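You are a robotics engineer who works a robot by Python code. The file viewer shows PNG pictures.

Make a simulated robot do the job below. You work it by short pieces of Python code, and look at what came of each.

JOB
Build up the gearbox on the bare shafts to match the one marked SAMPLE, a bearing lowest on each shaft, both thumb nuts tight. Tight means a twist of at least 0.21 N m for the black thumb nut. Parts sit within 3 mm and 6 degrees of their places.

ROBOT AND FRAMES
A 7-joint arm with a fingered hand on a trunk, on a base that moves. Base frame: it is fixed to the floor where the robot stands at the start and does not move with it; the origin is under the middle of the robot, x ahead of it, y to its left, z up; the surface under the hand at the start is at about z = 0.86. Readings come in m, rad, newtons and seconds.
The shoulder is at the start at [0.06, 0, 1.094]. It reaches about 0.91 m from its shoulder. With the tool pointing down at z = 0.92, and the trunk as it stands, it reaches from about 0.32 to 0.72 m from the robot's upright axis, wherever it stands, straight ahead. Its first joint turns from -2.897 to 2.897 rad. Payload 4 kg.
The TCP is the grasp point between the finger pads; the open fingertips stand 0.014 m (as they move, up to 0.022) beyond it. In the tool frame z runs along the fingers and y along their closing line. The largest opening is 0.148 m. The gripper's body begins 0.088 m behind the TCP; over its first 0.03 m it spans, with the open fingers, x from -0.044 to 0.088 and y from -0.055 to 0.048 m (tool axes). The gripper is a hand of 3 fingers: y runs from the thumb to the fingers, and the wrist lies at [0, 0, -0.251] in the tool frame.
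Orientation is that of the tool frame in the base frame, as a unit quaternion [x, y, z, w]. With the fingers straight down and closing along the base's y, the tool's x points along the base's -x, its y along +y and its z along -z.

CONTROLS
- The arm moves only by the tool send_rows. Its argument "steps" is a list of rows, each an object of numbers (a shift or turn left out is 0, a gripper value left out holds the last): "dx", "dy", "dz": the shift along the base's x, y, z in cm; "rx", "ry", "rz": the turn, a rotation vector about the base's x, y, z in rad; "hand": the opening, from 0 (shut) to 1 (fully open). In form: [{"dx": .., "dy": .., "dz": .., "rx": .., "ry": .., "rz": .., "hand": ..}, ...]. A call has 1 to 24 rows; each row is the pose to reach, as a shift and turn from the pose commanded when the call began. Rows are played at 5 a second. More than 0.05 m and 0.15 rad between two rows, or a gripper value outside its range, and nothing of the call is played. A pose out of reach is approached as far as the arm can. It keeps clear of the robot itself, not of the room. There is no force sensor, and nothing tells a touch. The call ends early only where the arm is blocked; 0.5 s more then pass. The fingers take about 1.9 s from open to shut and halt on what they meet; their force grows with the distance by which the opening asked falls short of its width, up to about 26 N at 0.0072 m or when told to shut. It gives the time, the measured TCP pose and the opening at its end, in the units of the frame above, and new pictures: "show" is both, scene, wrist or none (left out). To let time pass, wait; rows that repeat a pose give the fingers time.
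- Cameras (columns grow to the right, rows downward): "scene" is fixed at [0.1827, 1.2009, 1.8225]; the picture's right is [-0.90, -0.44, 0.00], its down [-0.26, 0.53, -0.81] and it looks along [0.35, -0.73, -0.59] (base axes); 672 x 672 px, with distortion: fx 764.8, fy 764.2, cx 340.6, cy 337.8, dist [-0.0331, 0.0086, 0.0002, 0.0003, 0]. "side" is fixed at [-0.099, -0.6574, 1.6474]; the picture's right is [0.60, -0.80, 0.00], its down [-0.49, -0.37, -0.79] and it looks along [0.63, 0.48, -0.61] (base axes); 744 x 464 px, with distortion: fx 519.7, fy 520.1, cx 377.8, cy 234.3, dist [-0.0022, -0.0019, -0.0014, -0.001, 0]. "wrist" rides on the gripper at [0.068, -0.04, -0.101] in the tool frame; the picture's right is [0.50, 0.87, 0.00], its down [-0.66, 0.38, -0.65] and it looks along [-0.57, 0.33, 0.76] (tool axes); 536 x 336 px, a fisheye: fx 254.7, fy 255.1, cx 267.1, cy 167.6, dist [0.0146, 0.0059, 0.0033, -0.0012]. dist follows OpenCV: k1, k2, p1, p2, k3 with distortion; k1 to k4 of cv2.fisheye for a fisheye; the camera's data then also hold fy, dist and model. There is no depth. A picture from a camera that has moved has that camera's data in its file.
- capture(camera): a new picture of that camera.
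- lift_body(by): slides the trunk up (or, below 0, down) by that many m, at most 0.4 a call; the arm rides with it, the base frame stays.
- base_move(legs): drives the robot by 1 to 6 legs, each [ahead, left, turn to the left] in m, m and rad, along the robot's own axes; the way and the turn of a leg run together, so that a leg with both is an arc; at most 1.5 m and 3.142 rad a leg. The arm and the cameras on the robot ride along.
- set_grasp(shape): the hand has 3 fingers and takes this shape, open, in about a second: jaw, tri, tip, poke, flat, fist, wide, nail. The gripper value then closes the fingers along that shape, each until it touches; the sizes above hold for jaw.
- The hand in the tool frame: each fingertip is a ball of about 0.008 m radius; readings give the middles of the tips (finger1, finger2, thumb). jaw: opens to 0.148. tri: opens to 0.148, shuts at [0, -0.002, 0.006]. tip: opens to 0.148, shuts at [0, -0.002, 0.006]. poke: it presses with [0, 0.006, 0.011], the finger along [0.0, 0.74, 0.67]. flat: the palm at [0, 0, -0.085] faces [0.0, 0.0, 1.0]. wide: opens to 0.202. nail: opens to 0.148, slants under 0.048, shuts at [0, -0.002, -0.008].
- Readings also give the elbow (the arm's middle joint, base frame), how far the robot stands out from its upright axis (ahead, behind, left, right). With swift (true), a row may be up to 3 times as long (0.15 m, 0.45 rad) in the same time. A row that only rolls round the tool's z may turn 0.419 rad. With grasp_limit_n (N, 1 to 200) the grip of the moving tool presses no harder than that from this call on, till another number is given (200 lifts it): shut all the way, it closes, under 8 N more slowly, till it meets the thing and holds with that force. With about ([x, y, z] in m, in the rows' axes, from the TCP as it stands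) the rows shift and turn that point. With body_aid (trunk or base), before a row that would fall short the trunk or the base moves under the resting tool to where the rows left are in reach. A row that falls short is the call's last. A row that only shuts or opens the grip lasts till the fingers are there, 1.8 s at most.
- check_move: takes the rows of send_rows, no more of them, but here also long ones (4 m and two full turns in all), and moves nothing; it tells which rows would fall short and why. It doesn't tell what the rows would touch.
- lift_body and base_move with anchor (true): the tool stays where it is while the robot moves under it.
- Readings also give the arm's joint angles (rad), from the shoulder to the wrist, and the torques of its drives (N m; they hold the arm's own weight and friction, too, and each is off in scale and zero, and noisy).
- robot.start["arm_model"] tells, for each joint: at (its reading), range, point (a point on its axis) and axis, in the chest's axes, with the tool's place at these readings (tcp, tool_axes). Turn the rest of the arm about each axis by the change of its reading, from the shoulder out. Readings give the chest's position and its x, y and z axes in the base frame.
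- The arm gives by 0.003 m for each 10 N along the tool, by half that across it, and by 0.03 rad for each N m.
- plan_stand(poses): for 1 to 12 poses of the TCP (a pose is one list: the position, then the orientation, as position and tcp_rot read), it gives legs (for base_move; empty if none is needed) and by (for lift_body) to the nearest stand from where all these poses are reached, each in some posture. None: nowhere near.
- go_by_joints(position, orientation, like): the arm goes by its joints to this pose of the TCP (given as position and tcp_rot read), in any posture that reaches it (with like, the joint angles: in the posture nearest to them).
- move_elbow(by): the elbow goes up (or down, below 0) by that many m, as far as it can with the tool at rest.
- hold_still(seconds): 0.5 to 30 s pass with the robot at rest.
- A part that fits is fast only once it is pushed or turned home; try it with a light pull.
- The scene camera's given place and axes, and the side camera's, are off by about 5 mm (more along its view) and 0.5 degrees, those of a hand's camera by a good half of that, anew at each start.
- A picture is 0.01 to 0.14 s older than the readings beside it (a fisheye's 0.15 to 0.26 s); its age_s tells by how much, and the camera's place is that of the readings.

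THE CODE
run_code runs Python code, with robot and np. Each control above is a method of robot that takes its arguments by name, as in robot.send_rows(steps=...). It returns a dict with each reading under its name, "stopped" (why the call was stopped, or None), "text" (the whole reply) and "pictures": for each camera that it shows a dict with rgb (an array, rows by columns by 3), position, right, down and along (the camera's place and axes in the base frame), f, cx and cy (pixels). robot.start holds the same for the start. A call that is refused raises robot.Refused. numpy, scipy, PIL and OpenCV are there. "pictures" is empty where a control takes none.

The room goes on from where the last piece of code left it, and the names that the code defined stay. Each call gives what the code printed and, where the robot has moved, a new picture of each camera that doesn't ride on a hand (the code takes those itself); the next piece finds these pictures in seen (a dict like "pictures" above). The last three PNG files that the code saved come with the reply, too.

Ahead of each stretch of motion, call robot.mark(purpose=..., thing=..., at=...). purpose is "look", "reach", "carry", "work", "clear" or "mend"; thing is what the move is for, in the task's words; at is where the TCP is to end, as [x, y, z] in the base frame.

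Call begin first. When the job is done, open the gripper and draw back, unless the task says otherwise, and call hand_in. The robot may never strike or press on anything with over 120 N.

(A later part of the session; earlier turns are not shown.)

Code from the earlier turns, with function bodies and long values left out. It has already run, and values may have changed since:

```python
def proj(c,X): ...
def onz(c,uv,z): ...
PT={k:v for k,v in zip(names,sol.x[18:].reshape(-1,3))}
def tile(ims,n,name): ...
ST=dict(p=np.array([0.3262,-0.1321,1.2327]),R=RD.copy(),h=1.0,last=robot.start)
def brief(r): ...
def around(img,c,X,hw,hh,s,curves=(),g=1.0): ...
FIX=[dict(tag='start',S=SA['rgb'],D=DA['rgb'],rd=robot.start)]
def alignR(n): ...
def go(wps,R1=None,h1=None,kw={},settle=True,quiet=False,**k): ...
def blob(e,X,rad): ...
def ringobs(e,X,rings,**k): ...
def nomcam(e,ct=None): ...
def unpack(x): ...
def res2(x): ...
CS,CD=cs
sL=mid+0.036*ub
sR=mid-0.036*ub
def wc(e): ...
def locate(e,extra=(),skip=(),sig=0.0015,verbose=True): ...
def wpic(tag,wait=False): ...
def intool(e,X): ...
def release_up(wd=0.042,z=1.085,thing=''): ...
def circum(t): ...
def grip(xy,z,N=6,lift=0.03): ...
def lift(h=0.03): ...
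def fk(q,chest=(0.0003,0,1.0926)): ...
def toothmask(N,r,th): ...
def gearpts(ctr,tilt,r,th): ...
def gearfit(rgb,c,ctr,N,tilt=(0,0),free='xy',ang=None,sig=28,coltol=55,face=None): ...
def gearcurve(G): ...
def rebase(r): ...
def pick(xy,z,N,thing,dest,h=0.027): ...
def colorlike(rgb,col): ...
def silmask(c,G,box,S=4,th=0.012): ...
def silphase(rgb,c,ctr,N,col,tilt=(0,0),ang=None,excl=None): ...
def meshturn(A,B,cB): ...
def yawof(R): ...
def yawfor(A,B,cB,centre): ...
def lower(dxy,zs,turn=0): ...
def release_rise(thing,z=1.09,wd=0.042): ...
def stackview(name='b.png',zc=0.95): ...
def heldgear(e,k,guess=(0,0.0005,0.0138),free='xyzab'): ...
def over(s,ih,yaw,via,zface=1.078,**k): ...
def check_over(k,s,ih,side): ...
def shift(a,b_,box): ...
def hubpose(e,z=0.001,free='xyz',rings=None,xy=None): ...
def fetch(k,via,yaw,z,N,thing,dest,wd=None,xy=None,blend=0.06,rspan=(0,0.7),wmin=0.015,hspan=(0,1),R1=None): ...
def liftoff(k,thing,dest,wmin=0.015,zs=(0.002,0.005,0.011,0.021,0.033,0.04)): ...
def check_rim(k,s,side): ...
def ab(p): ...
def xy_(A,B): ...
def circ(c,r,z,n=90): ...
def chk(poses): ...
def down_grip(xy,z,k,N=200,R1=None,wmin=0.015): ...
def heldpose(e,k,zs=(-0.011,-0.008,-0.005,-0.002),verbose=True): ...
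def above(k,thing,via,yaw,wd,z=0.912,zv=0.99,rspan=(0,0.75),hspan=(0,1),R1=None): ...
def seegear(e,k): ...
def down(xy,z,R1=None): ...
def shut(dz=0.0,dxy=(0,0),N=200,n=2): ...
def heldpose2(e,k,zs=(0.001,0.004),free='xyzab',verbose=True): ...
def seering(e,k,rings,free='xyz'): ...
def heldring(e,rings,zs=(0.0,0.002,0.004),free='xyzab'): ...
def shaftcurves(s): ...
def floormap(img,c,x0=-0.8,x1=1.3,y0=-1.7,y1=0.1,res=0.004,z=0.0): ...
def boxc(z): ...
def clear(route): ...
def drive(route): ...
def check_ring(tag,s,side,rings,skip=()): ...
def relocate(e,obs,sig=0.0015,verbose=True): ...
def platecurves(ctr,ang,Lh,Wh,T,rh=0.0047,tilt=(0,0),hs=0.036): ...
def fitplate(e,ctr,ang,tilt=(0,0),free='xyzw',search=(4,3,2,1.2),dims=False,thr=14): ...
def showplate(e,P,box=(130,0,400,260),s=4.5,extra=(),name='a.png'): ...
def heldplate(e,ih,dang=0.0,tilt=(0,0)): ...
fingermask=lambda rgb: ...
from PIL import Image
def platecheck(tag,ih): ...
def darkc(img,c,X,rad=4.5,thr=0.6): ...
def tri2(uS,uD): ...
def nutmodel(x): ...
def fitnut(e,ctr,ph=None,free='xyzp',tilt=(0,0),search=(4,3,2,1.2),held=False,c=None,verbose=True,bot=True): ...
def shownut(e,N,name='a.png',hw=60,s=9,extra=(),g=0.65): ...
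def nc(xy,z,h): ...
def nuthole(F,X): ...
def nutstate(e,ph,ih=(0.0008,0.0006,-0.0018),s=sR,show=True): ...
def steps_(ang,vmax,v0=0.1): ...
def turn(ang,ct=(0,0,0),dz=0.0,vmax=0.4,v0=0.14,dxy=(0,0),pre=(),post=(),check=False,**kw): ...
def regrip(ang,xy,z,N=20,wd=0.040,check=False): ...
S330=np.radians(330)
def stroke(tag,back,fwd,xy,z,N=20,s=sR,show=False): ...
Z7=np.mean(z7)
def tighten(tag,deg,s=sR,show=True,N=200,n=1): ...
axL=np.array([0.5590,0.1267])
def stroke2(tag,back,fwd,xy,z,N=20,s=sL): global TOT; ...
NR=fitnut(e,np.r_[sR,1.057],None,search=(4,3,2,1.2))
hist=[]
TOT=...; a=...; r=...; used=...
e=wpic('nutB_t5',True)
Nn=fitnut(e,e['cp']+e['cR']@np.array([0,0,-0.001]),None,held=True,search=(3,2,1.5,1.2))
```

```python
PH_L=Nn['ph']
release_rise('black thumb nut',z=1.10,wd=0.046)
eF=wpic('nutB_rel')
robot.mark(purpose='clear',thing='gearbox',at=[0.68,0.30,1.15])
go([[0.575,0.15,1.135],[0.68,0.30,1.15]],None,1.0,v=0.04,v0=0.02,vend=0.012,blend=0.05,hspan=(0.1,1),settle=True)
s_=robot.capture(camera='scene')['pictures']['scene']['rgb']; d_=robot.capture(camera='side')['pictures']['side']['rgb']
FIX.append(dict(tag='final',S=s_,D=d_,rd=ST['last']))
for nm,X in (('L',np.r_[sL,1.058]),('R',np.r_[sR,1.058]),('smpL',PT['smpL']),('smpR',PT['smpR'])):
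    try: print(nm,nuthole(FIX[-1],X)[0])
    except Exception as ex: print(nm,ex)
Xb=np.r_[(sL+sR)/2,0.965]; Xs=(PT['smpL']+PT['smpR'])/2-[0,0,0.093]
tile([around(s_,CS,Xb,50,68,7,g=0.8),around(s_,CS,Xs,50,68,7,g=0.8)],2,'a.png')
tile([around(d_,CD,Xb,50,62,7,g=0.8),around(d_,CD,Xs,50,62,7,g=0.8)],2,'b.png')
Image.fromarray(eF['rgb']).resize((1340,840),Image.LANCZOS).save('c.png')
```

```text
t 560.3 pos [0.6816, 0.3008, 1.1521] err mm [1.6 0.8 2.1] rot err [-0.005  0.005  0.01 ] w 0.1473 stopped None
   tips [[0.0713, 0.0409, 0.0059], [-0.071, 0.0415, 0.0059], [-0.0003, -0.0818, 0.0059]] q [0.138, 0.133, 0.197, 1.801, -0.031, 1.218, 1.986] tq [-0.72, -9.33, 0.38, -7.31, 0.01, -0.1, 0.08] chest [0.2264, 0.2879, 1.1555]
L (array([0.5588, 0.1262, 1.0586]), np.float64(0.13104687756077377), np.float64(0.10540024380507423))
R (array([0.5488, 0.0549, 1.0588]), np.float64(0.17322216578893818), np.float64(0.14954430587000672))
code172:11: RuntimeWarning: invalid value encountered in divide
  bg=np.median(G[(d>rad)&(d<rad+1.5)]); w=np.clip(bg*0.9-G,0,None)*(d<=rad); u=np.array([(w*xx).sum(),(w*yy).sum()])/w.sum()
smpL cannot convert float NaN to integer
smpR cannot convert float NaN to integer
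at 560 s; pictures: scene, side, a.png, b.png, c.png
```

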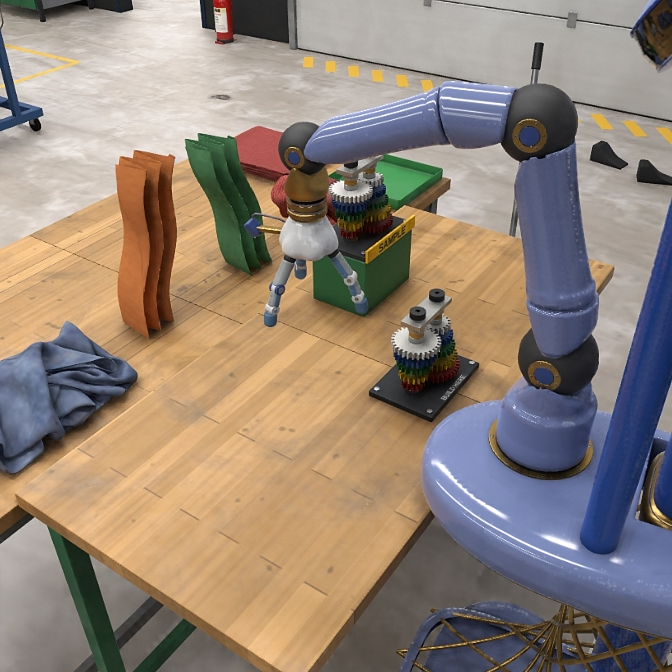

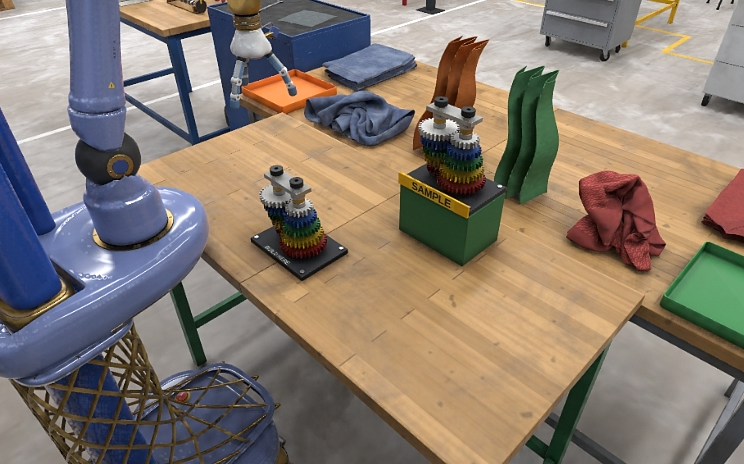

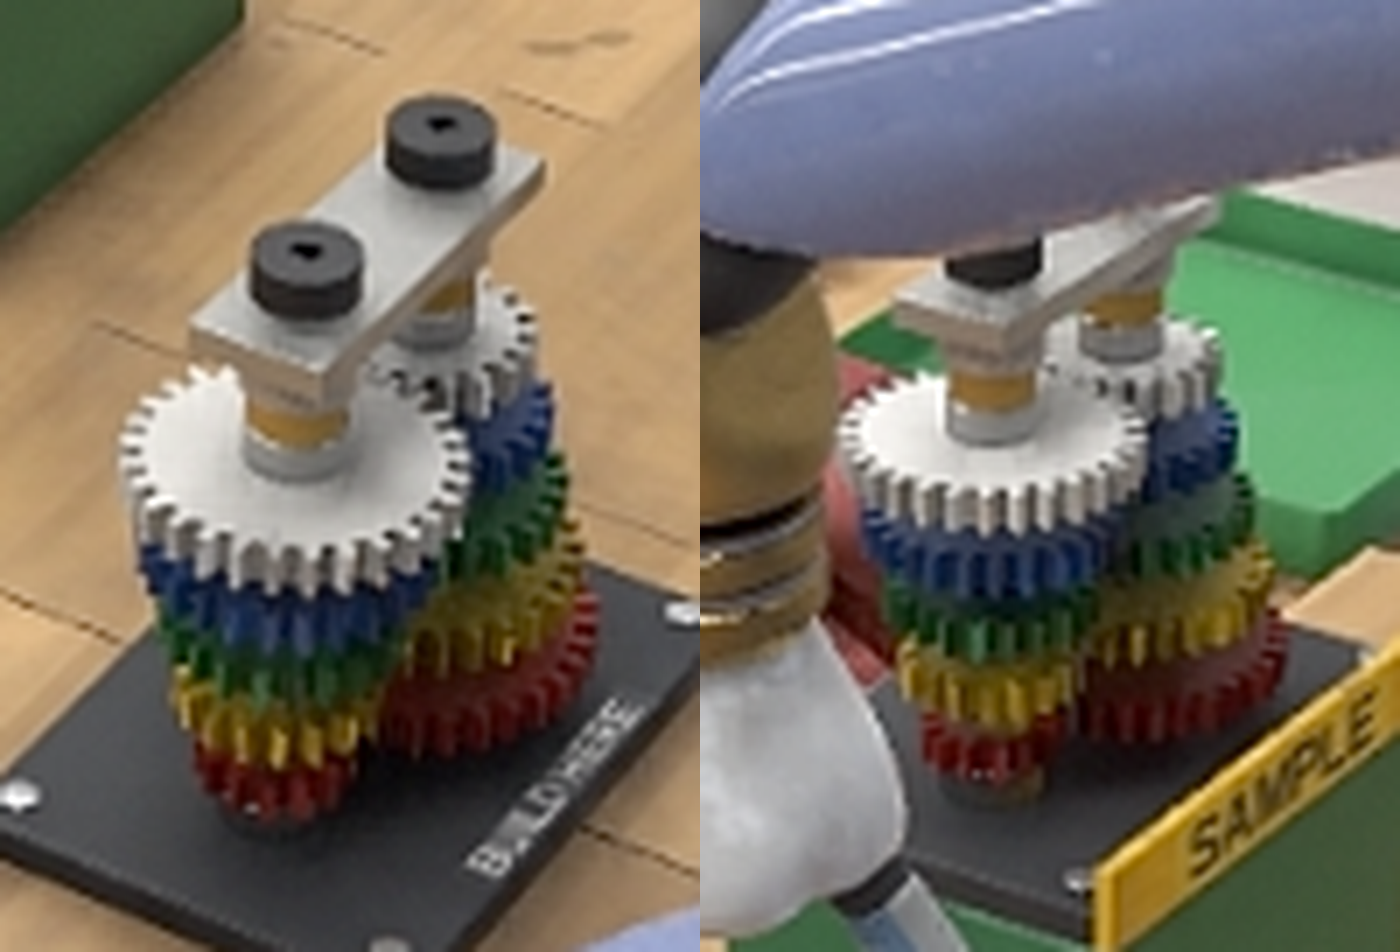

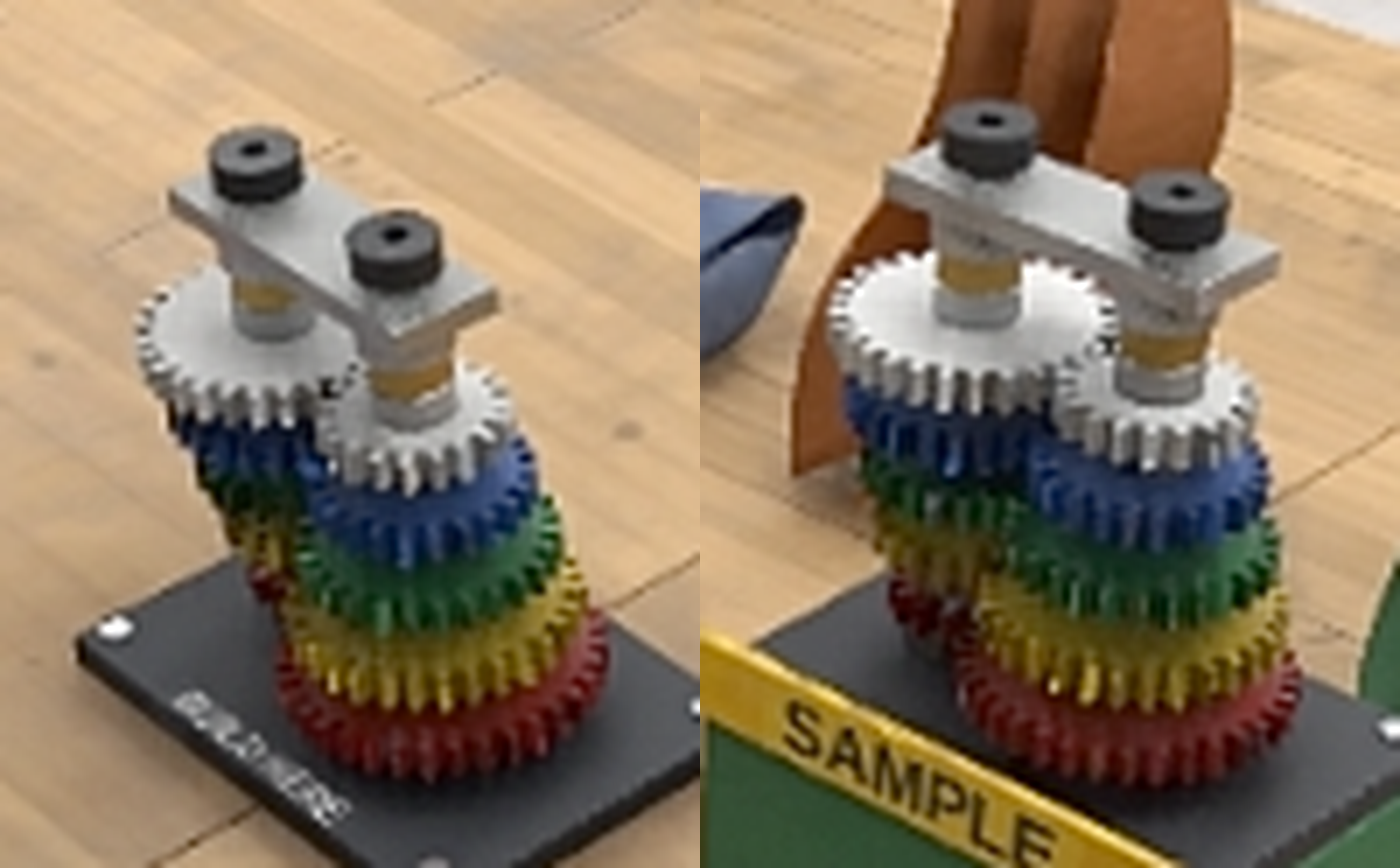

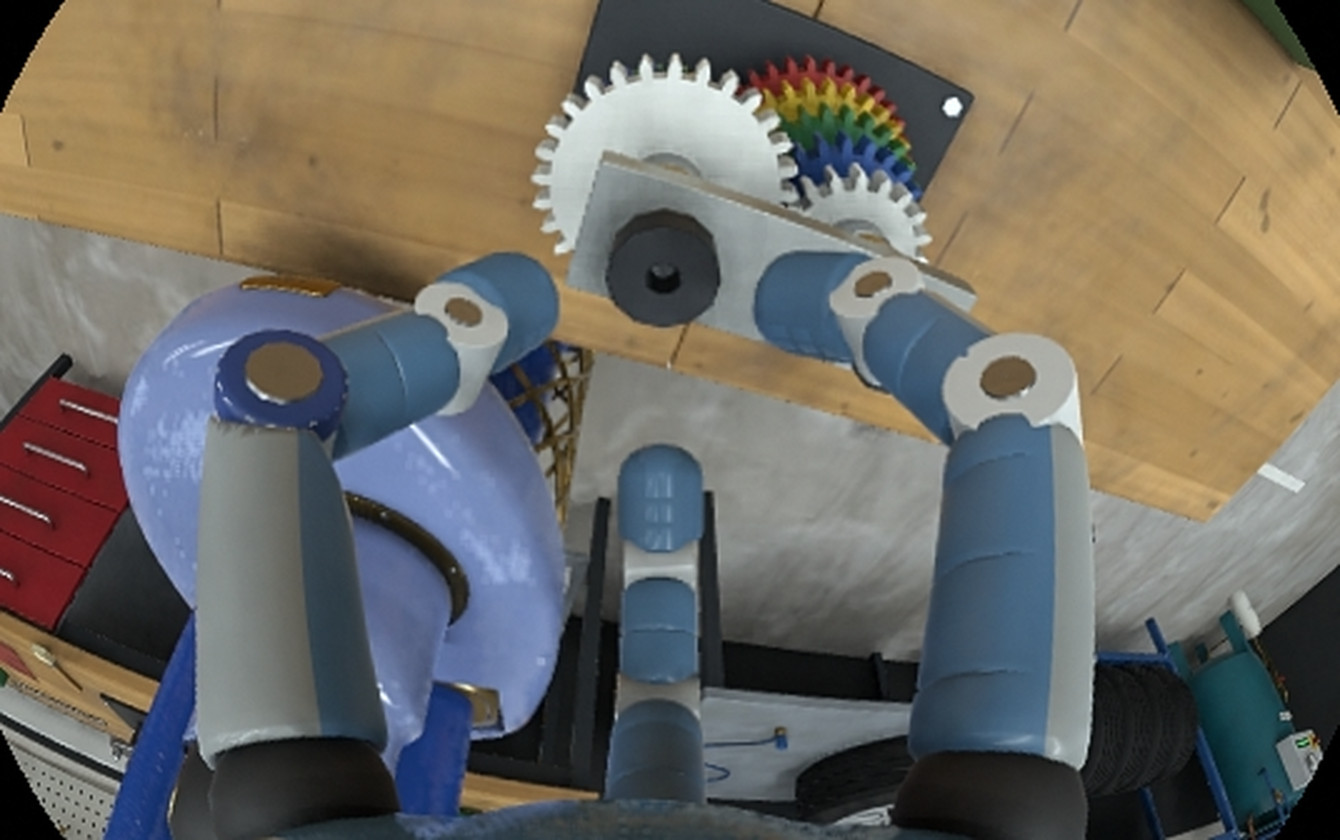

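```python
F2=FIX[-2]
for nm in ('smpL','smpR'): print(nm,nuthole(F2,PT[nm])[0])
# sample's base screws against the build's, same method
def brightc(img,c,X,rad=4):
    u=proj(c,X)[0]; g=img.astype(float).min(2)
    for it in range(4):
        yy,xx=np.mgrid[int(u[1])-7:int(u[1])+8,int(u[0])-7:int(u[0])+8]; G=g[yy,xx]; m=np.hypot(xx-u[0],yy-u[1])<=rad
        w=np.clip(G-0.65*G[m].max(),0,None)*m; u=np.array([(w*xx).sum(),(w*yy).sum()])/w.sum()
    return u
off=(PT['smpL']+PT['smpR'])/2-np.r_[(sL+sR)/2,1.0587]; print('offset by nuts',off)
Xs=PT['sFL']+off; print('sample screw far left on z+0.14:',onz(CS,brightc(F2['S'],CS,Xs)[None],Xs[2])[0]-Xs,'build',onz(CS,brightc(F2['S'],CS,PT['sFL'])[None],PT['sFL'][2])[0]-PT['sFL'])
Xs=PT['sFR']+off; print('sample screw far right:',onz(CD,brightc(F2['D'],CD,Xs)[None],Xs[2])[0]-Xs,'build',onz(CD,brightc(F2['D'],CD,PT['sFR'])[None],PT['sFR'][2])[0]-PT['sFR'])
NL=fitnut(eF,np.r_[sL,1.058],None,search=(5,4,3,2,1.2)); print('left nut phase gripped',np.degrees(PH_L),'released',np.degrees(NL['ph']))
s0=robot.start['pictures']; print(list(s0))
a0=s0['scene']['rgb']; b0=s0['side']['rgb'] if 'side' in s0 else FIX[0]['D']
tile([a0,FIX[-1]['S']],2,'a.png'); tile([b0,FIX[-1]['D']],2,'b.png')
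```

```text
smpL (array([ 0.8146, -0.1317,  1.1985]), np.float64(0.06885084837569316), np.float64(0.06772544261744916))
smpR (array([ 0.805 , -0.2028,  1.1982]), np.float64(0.05384179928189742), np.float64(0.05670529671801569))
offset by nuts [ 0.2557 -0.2581  0.1398]
sample screw far left on z+0.14: [-0.0013  0.0031  0.    ] build [-0.0007  0.0019  0.    ]
sample screw far right: [-0.0007 -0.0004  0.    ] build [ 0. -0.  0.]
nut [0.5604 0.1265 1.058 ] tilt [0. 0.] phase 9.0 R,H,rh [14.9  11.8   4.45] rms 0.27 138 in hand [ 1.4 -0.3 42. ]
left nut phase gripped 8.755153573361023 released 9.037790917333938
['scene', 'wrist', 'side']
at 560 s; pictures: a.png, b.png
```

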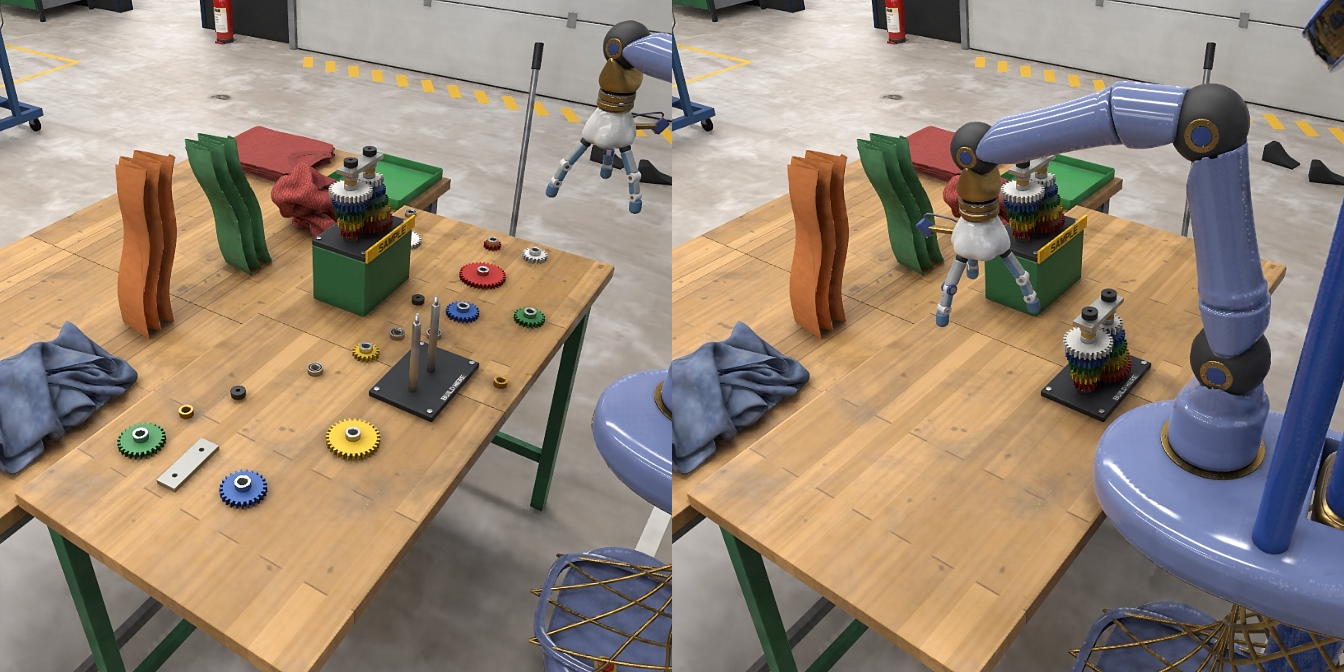

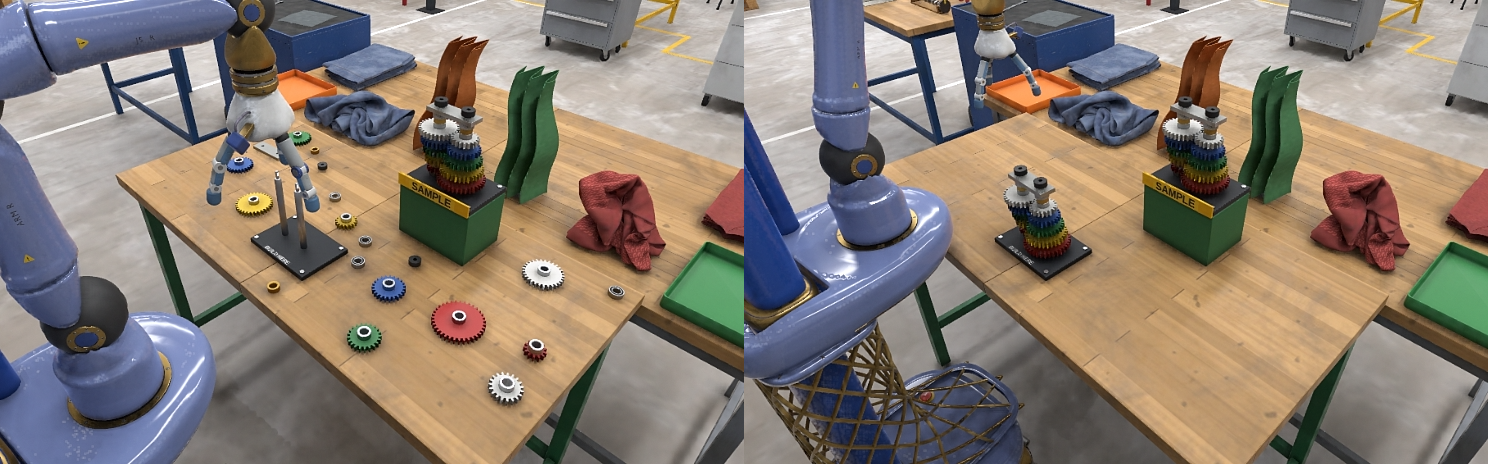

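Request:
hand_in()

```text
Handed in.
```

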